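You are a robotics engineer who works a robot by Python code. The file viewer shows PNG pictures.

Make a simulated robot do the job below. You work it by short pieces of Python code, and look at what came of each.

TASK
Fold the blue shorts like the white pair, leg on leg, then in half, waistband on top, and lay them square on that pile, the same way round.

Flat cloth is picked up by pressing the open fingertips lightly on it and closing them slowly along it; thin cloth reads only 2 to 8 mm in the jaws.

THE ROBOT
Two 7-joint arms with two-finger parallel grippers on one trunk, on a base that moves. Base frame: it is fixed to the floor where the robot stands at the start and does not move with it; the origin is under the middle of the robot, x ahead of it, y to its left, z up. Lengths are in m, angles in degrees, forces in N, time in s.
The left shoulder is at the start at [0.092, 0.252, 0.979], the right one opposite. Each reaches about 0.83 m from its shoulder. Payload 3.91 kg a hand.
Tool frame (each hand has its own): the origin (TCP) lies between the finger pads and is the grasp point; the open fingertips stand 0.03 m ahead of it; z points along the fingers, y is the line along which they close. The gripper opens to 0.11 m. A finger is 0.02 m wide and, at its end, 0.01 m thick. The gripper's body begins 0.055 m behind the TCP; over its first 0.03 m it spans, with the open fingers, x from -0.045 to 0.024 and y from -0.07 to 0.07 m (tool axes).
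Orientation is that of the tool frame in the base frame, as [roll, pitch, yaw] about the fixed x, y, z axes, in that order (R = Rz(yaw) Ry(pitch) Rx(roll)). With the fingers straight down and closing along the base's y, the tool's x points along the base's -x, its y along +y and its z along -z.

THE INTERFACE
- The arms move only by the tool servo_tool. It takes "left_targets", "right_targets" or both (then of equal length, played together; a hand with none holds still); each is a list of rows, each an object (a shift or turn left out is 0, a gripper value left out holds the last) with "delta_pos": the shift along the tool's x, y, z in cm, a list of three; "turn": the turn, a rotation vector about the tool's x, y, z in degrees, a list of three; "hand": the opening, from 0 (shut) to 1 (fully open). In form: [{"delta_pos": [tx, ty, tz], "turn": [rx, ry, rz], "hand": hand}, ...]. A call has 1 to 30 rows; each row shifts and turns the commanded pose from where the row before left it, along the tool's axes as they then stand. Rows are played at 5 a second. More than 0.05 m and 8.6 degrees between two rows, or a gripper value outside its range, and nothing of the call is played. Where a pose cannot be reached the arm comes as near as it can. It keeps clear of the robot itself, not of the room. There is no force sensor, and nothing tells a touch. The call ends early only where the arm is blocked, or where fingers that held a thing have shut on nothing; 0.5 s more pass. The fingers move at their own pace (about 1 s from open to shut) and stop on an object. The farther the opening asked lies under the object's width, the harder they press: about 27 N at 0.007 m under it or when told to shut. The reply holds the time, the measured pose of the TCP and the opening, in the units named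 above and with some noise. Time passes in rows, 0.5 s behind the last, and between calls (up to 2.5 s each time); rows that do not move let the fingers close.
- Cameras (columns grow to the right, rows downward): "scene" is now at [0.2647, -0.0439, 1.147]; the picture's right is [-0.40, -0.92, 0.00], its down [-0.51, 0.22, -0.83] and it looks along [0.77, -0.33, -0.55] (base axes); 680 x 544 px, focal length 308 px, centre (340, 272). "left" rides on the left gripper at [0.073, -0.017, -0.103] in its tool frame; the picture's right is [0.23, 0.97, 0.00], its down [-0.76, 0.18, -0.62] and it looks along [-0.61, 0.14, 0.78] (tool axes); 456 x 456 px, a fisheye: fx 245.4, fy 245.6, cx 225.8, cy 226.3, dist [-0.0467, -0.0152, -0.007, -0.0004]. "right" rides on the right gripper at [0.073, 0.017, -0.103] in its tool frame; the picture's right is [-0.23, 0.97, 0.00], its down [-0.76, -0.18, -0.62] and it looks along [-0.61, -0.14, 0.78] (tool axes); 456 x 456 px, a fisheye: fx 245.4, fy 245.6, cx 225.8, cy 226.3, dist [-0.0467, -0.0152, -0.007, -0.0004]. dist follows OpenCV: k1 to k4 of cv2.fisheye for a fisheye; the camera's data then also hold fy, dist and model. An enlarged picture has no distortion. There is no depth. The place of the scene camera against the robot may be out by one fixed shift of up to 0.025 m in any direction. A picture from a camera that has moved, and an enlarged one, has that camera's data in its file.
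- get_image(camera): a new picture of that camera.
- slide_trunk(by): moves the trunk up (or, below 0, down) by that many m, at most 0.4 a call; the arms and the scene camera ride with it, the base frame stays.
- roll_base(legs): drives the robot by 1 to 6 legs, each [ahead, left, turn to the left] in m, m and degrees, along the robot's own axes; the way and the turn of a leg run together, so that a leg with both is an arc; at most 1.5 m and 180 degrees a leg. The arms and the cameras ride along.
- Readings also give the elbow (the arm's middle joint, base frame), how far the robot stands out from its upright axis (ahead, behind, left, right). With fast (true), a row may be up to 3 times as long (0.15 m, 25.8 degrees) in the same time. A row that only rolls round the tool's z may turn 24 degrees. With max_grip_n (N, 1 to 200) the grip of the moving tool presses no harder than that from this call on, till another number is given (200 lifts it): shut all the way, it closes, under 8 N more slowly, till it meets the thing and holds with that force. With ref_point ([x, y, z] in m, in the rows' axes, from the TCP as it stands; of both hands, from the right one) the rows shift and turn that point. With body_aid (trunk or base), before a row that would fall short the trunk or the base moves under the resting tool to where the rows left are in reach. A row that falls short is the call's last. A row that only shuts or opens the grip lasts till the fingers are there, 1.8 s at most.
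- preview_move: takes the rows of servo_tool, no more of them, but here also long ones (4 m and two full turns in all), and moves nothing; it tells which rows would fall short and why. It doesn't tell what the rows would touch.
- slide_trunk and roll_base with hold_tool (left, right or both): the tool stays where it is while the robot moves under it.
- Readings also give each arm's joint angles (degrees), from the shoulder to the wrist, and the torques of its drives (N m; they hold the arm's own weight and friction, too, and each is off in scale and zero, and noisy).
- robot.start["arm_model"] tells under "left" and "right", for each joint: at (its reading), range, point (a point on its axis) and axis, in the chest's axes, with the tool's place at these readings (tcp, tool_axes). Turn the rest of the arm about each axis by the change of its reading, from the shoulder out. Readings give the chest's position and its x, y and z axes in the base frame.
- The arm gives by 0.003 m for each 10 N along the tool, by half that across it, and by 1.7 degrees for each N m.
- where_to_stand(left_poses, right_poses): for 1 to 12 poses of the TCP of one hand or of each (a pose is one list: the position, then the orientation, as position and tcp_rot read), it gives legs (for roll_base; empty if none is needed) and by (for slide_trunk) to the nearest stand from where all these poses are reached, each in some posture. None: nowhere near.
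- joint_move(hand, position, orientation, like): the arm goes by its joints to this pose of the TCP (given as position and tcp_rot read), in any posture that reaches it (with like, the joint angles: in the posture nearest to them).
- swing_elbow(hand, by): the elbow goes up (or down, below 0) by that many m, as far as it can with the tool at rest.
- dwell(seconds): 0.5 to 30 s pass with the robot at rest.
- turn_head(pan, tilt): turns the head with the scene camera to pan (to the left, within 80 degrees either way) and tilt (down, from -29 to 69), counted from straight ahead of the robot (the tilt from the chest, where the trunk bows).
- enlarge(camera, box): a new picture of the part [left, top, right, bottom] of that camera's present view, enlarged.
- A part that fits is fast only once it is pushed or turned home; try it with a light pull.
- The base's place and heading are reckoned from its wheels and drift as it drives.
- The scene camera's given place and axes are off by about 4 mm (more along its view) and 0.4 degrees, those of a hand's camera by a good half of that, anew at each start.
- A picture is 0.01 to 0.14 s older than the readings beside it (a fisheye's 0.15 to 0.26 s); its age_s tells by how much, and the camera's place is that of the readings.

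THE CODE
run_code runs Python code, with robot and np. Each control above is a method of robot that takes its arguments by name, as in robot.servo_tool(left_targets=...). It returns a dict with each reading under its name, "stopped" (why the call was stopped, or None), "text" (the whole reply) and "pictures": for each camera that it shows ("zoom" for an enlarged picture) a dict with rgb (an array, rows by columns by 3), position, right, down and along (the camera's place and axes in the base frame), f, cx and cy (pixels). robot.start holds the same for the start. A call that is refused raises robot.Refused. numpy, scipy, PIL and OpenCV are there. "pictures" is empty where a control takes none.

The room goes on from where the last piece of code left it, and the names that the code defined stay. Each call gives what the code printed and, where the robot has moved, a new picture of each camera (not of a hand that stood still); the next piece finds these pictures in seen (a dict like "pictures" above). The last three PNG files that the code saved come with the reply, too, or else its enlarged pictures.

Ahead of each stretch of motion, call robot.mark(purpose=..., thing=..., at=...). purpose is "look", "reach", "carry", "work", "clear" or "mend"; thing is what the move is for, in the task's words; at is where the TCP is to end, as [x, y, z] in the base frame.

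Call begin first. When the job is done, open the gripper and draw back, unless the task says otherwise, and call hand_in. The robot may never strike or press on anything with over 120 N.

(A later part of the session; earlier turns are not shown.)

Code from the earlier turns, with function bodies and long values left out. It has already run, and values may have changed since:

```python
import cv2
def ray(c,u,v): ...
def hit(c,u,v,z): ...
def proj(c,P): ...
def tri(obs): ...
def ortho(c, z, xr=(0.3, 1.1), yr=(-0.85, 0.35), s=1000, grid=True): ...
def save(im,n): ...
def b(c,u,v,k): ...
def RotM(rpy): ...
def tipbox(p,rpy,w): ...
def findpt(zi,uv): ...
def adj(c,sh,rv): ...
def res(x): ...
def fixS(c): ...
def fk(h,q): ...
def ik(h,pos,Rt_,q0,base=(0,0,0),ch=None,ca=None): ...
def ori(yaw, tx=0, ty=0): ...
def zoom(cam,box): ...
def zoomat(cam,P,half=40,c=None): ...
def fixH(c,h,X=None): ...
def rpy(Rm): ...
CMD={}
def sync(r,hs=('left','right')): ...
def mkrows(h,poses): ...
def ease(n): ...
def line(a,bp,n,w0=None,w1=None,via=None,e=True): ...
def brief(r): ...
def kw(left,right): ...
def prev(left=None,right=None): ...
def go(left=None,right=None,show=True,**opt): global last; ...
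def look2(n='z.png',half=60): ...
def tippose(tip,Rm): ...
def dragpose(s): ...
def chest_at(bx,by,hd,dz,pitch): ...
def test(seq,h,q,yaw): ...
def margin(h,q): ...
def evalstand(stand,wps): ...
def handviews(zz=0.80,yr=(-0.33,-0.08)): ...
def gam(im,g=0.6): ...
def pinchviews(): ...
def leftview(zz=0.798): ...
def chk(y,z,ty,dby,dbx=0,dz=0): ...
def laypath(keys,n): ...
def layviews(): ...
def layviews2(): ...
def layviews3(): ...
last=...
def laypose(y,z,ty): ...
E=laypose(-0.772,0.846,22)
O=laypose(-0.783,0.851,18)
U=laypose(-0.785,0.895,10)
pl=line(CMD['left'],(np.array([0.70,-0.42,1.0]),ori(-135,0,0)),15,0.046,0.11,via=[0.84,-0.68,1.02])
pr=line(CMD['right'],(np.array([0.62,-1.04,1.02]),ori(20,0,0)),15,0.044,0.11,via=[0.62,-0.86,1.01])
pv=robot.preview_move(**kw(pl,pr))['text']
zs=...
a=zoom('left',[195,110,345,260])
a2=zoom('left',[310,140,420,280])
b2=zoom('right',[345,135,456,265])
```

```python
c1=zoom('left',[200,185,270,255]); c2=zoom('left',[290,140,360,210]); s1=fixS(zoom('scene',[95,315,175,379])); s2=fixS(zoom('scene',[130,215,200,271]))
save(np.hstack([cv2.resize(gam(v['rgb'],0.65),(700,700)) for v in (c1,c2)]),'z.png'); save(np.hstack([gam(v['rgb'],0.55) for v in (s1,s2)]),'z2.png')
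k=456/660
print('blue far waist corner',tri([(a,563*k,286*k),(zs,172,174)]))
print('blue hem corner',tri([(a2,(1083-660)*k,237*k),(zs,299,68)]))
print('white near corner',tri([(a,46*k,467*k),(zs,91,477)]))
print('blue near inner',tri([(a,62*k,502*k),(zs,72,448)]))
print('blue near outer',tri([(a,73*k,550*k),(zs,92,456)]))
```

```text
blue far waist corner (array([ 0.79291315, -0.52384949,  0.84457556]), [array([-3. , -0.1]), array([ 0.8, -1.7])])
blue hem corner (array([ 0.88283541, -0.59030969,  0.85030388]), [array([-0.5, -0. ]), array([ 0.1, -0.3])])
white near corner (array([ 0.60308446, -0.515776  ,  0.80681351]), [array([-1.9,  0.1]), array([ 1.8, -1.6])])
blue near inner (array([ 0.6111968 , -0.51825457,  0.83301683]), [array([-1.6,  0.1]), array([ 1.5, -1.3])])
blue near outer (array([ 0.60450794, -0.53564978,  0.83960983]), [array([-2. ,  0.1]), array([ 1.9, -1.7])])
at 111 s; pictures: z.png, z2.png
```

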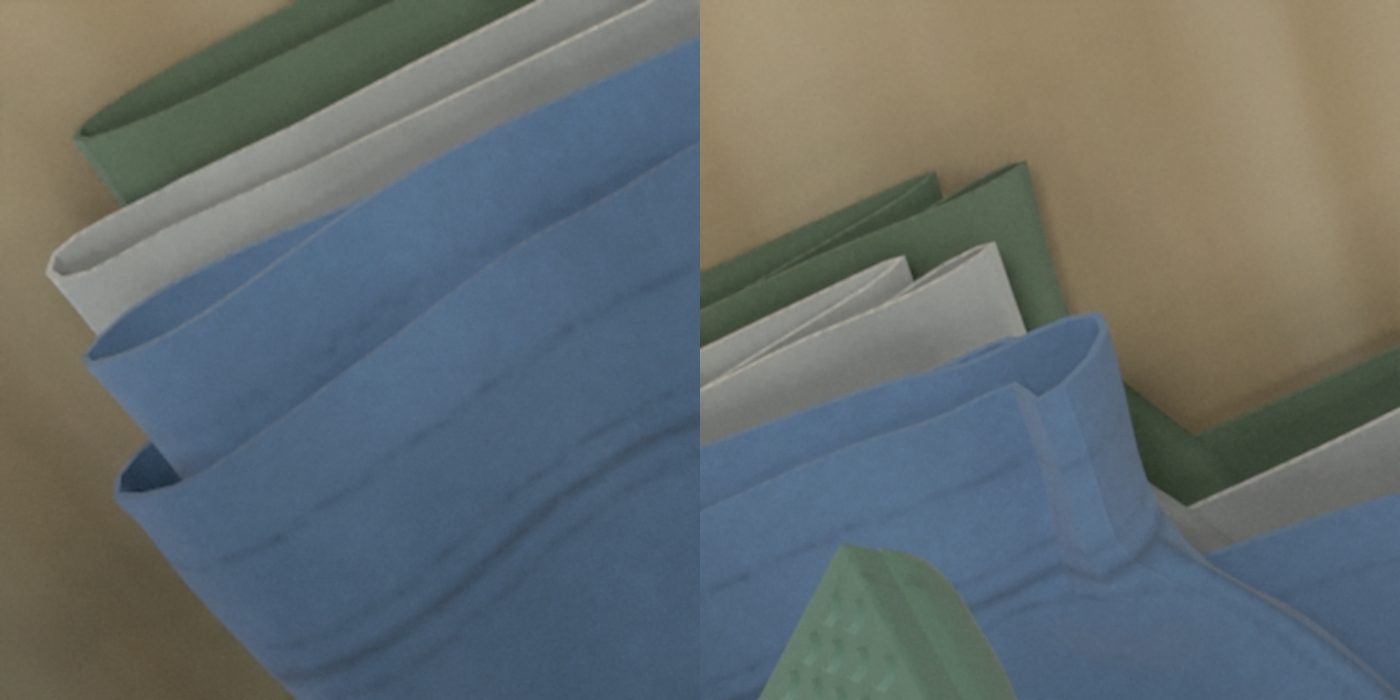

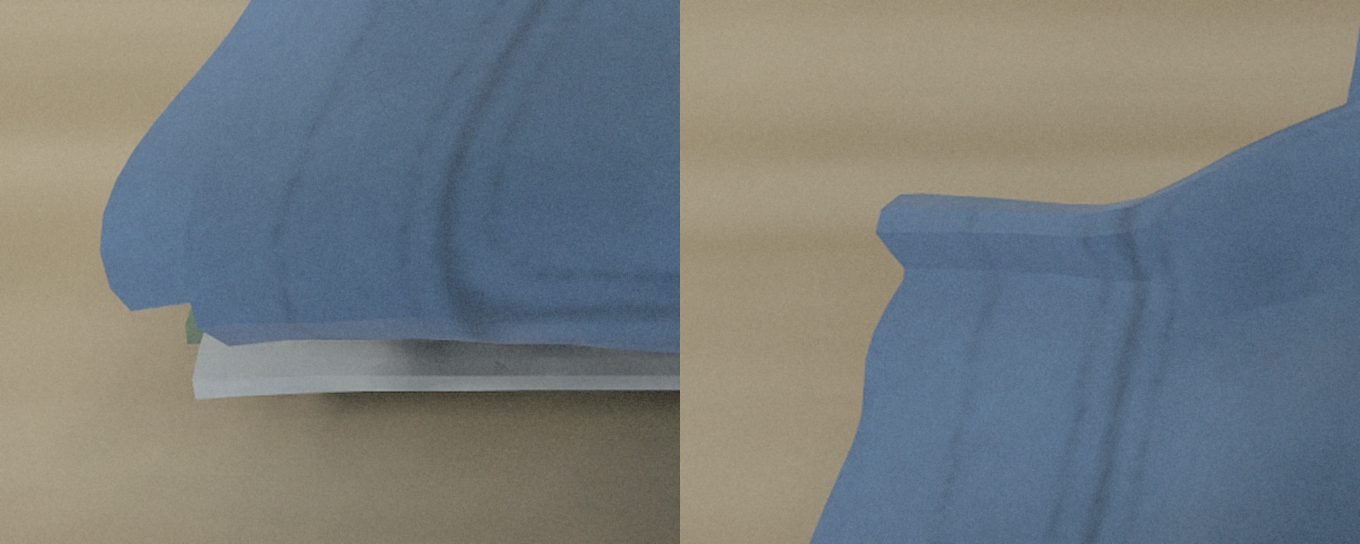

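```python
Lnow=seen['left']; Rn=RotM(last['left_tcp_rot']); pn=np.array(last['left_position'])
def camat(p,rp):
    Rm=RotM(rp); d=dict(Lnow); d['position']=np.array(p)+Rm@Rn.T@(np.array(Lnow['position'])-pn)
    for k_ in ('right','down','along'): d[k_]=Rm@Rn.T@np.array(Lnow[k_])
    return d
cA=camat([0.857,-0.7926,0.9247],[-169.8,0.2,-0.6]); cB=camat([0.8575,-0.6604,0.9811],[-171.9,0.1,-0.7])
k=456/660
print('blue hem corner',tri([(a2,423*k,237*k),(cA,59,101)]))
print('white hem corner',tri([(a2,401*k,197*k),(cA,90,84),(cB,206,87)]))
print('blue hem corner half laid',tri([(cB,181,98),(a2,423*k,237*k)]))
d1=zoom('left',[335,155,415,235]); d2=zoom('left',[345,215,420,290]); s3=fixS(zoom('scene',[185,170,335,290]))
save(np.hstack([cv2.resize(gam(v['rgb'],0.6),(640,640)) for v in (d1,d2)]),'z.png'); save(gam(s3['rgb'],0.6),'z2.png')
```

```text
blue hem corner (array([ 0.88604163, -0.59378428,  0.84659142]), [array([ 2., -1.]), array([0.2, 0.6])])
white hem corner (array([ 0.89966014, -0.60509994,  0.80790613]), [array([-2. ,  0.1]), array([-0.9, -0.9]), array([0.9, 0.6])])
blue hem corner half laid (array([ 0.88651786, -0.59081061,  0.84843279]), [array([0.9, 2.4]), array([ 5.3, -4.5])])
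at 111 s; pictures: z.png, z2.png
```

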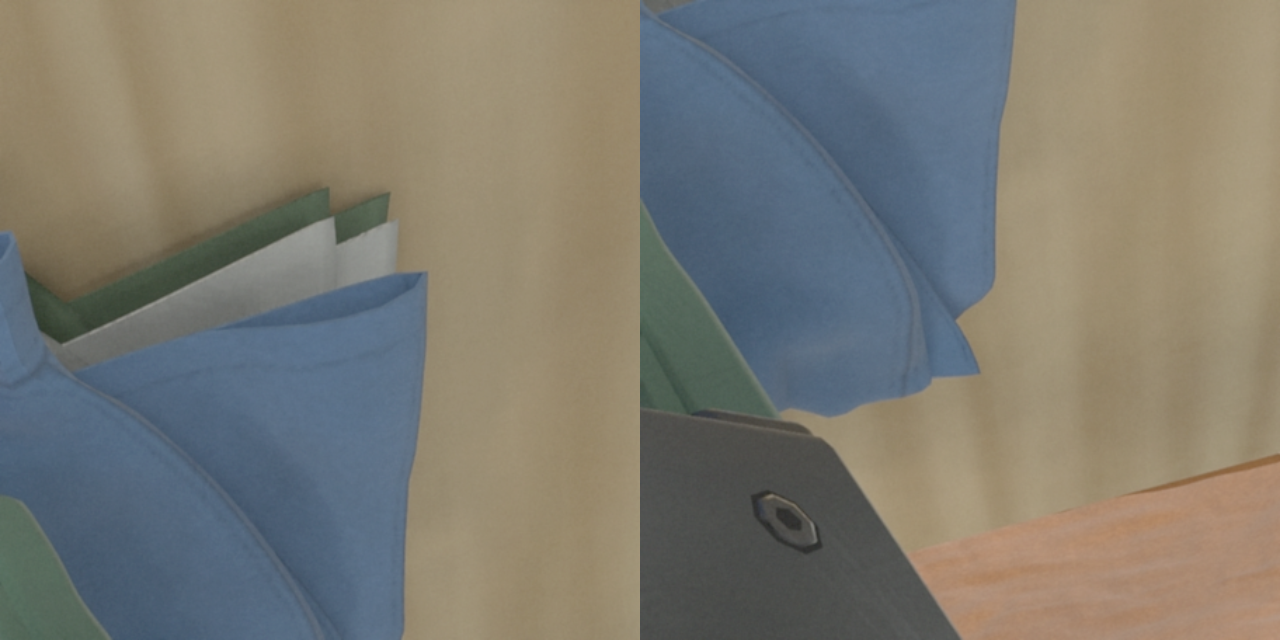

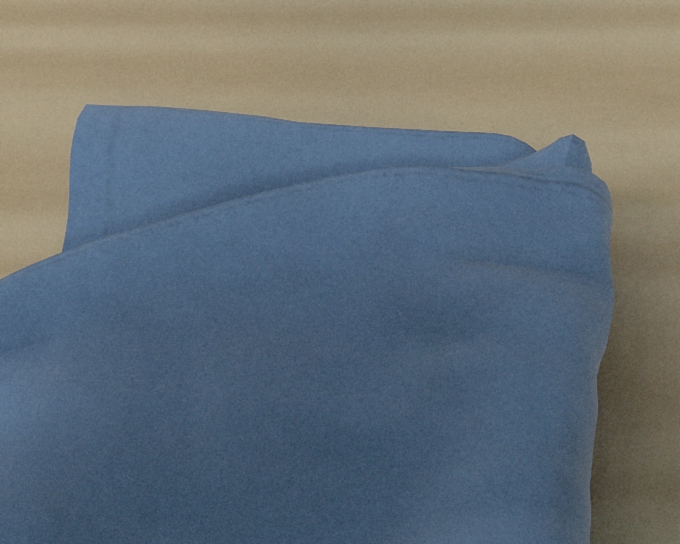

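```python
tgt=tippose([0.80,-0.44,0.86],ori(-178,0,-60))
robot.mark(purpose='look',thing='blue shorts: under the raised hem corner',at=[float(v) for v in tgt[0]])
pl=line(CMD['left'],tgt,14,via=[0.77,-0.40,0.97])
pv=robot.preview_move(**kw(pl,None))['text']; print(pv)
if 'every row' in pv:
    r=go(pl)
    cl=robot.get_image(camera='left')['pictures']['left']
    def upright(z):
        # turn the picture so that up is up
        u=np.array([0,0,1.]); ang=np.degrees(np.arctan2(u@z['right'],-(u@z['down'])))
        H,W=z['rgb'].shape[:2]; M=cv2.getRotationMatrix2D((W/2,H/2),ang,1.0); return cv2.warpAffine(z['rgb'],M,(W,H))
    u1=zoomat('left',[0.85,-0.60,0.825],38,c=cl); u2=zoomat('left',[0.72,-0.54,0.825],75,c=cl)
    save(np.hstack([cv2.resize(gam(upright(v),0.55),(800,800)) for v in (u1,u2)]),'z.png')
```

```text
every row is in reach
t 114.8 stopped None
left [0.7998, -0.4147, 0.8741] [119.9, 1.6, 1.2] w 0.1077 err mm [-0.2 -0.7 -0.9] 
   q [66.3, 50.0, -16.0, 67.4, 111.3, -100.2, -172.6] tq [14.09, 10.78, 6.05, 5.42, 0.87, -0.01, 0.12]
right [0.62, -1.0401, 1.0202] [-180.0, -0.2, -160.0] w 0.1099 err mm [ 0.  -0.1  0.2] 
   q [145.0, 57.6, -94.2, 132.3, 111.5, -93.6, 53.7] tq [11.69, -3.47, 6.23, -3.01, 0.13, -0.09, -0.08]
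base [0.2608, -0.805, -0.9] chest [0.316, -0.8047, 1.1062]
at 115 s; pictures: scene, left, z.png
```

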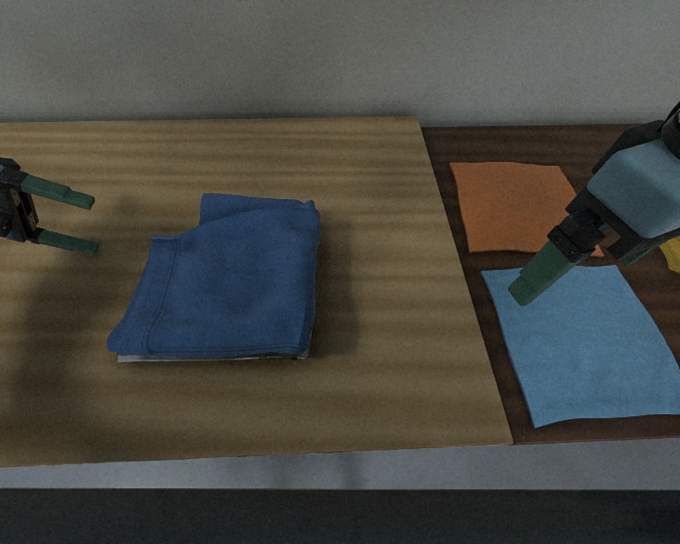

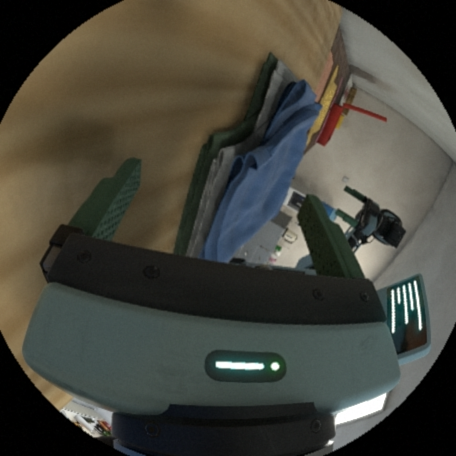

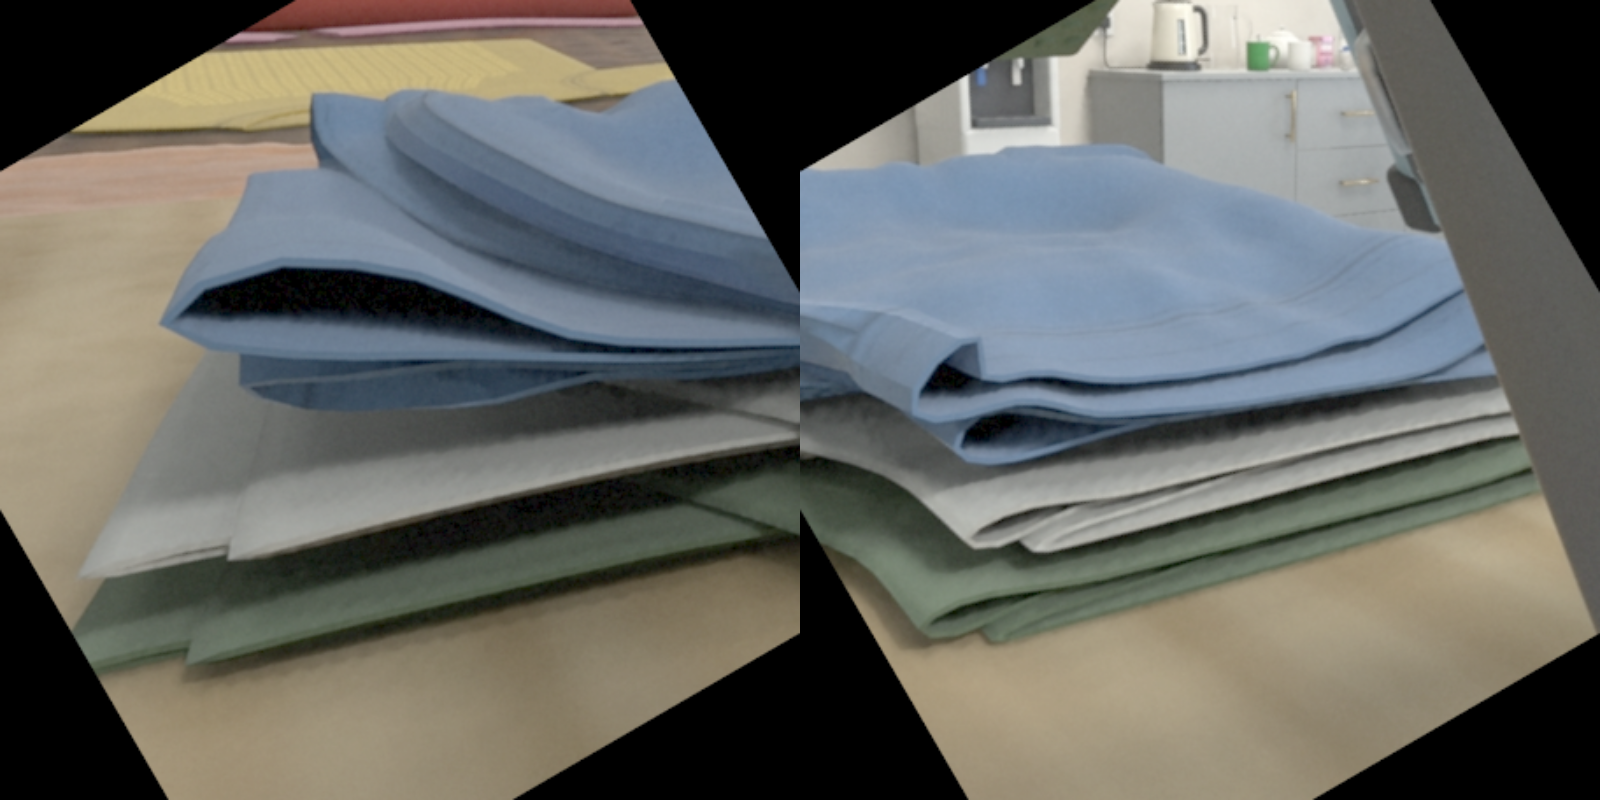

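```python
u1=zoomat('left',[0.85,-0.62,0.825],26,c=cl); save(cv2.resize(gam(upright(u1),0.45),(800,800)),'z2.png')
tgt=(np.array([0.70,-0.38,1.0]),ori(-150,0,-15))
robot.mark(purpose='clear',thing='blue shorts',at=[0.70,-0.38,1.0])
pl=line(CMD['left'],tgt,11,via=[0.78,-0.38,0.97])
pv=robot.preview_move(**kw(pl,None))['text']; print(pv)
if 'every row' in pv:
    r=go(pl)
    zs=fixS(zoom('scene',[80,165,360,389])); save(gam(zs['rgb'],0.7),'z.png')
```

```text
every row is in reach
t 117.5 stopped None
left [0.6996, -0.3805, 1.0] [167.1, 7.2, 29.3] w 0.1077 err mm [-0.4 -0.5  0. ] 
   q [80.2, 75.9, -27.4, 106.5, 101.3, -107.7, -118.6] tq [10.56, 9.55, 7.62, 1.39, 0.35, -0.01, 0.11]
right [0.6199, -1.0401, 1.0198] [-180.0, -0.2, -160.0] w 0.1099 err mm [-0.1 -0.1 -0.2] 
   q [145.1, 57.5, -94.1, 132.3, 111.6, -93.7, 53.7] tq [11.77, -3.26, 6.24, -3.34, 0.1, -0.09, -0.03]
base [0.2608, -0.805, -0.9] chest [0.3162, -0.8046, 1.1054]
at 118 s; pictures: scene, left, z2.png, z.png
```

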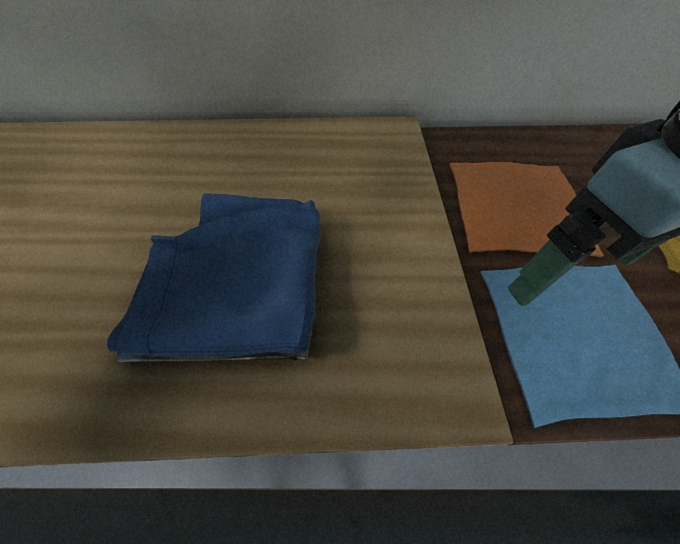

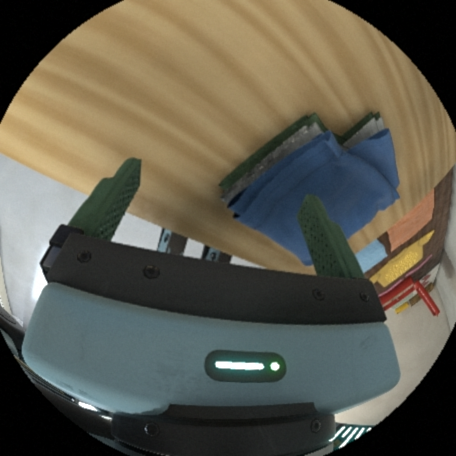

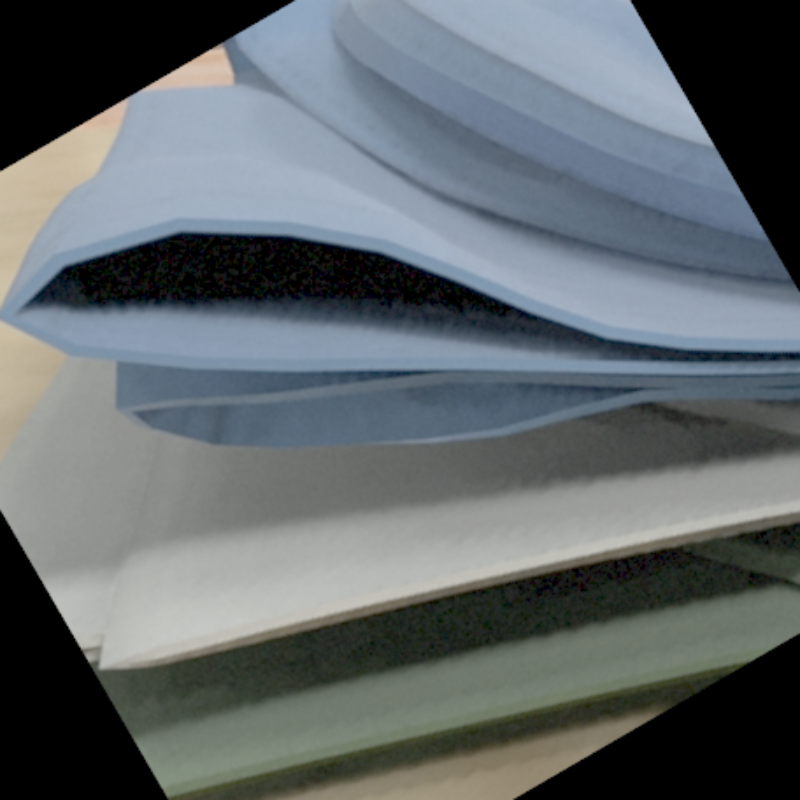

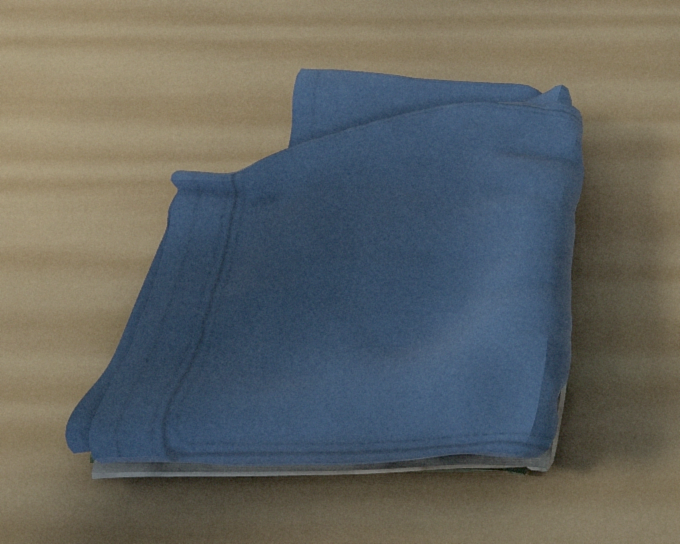

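Request:
hand_in()

```text
Handed in.
```

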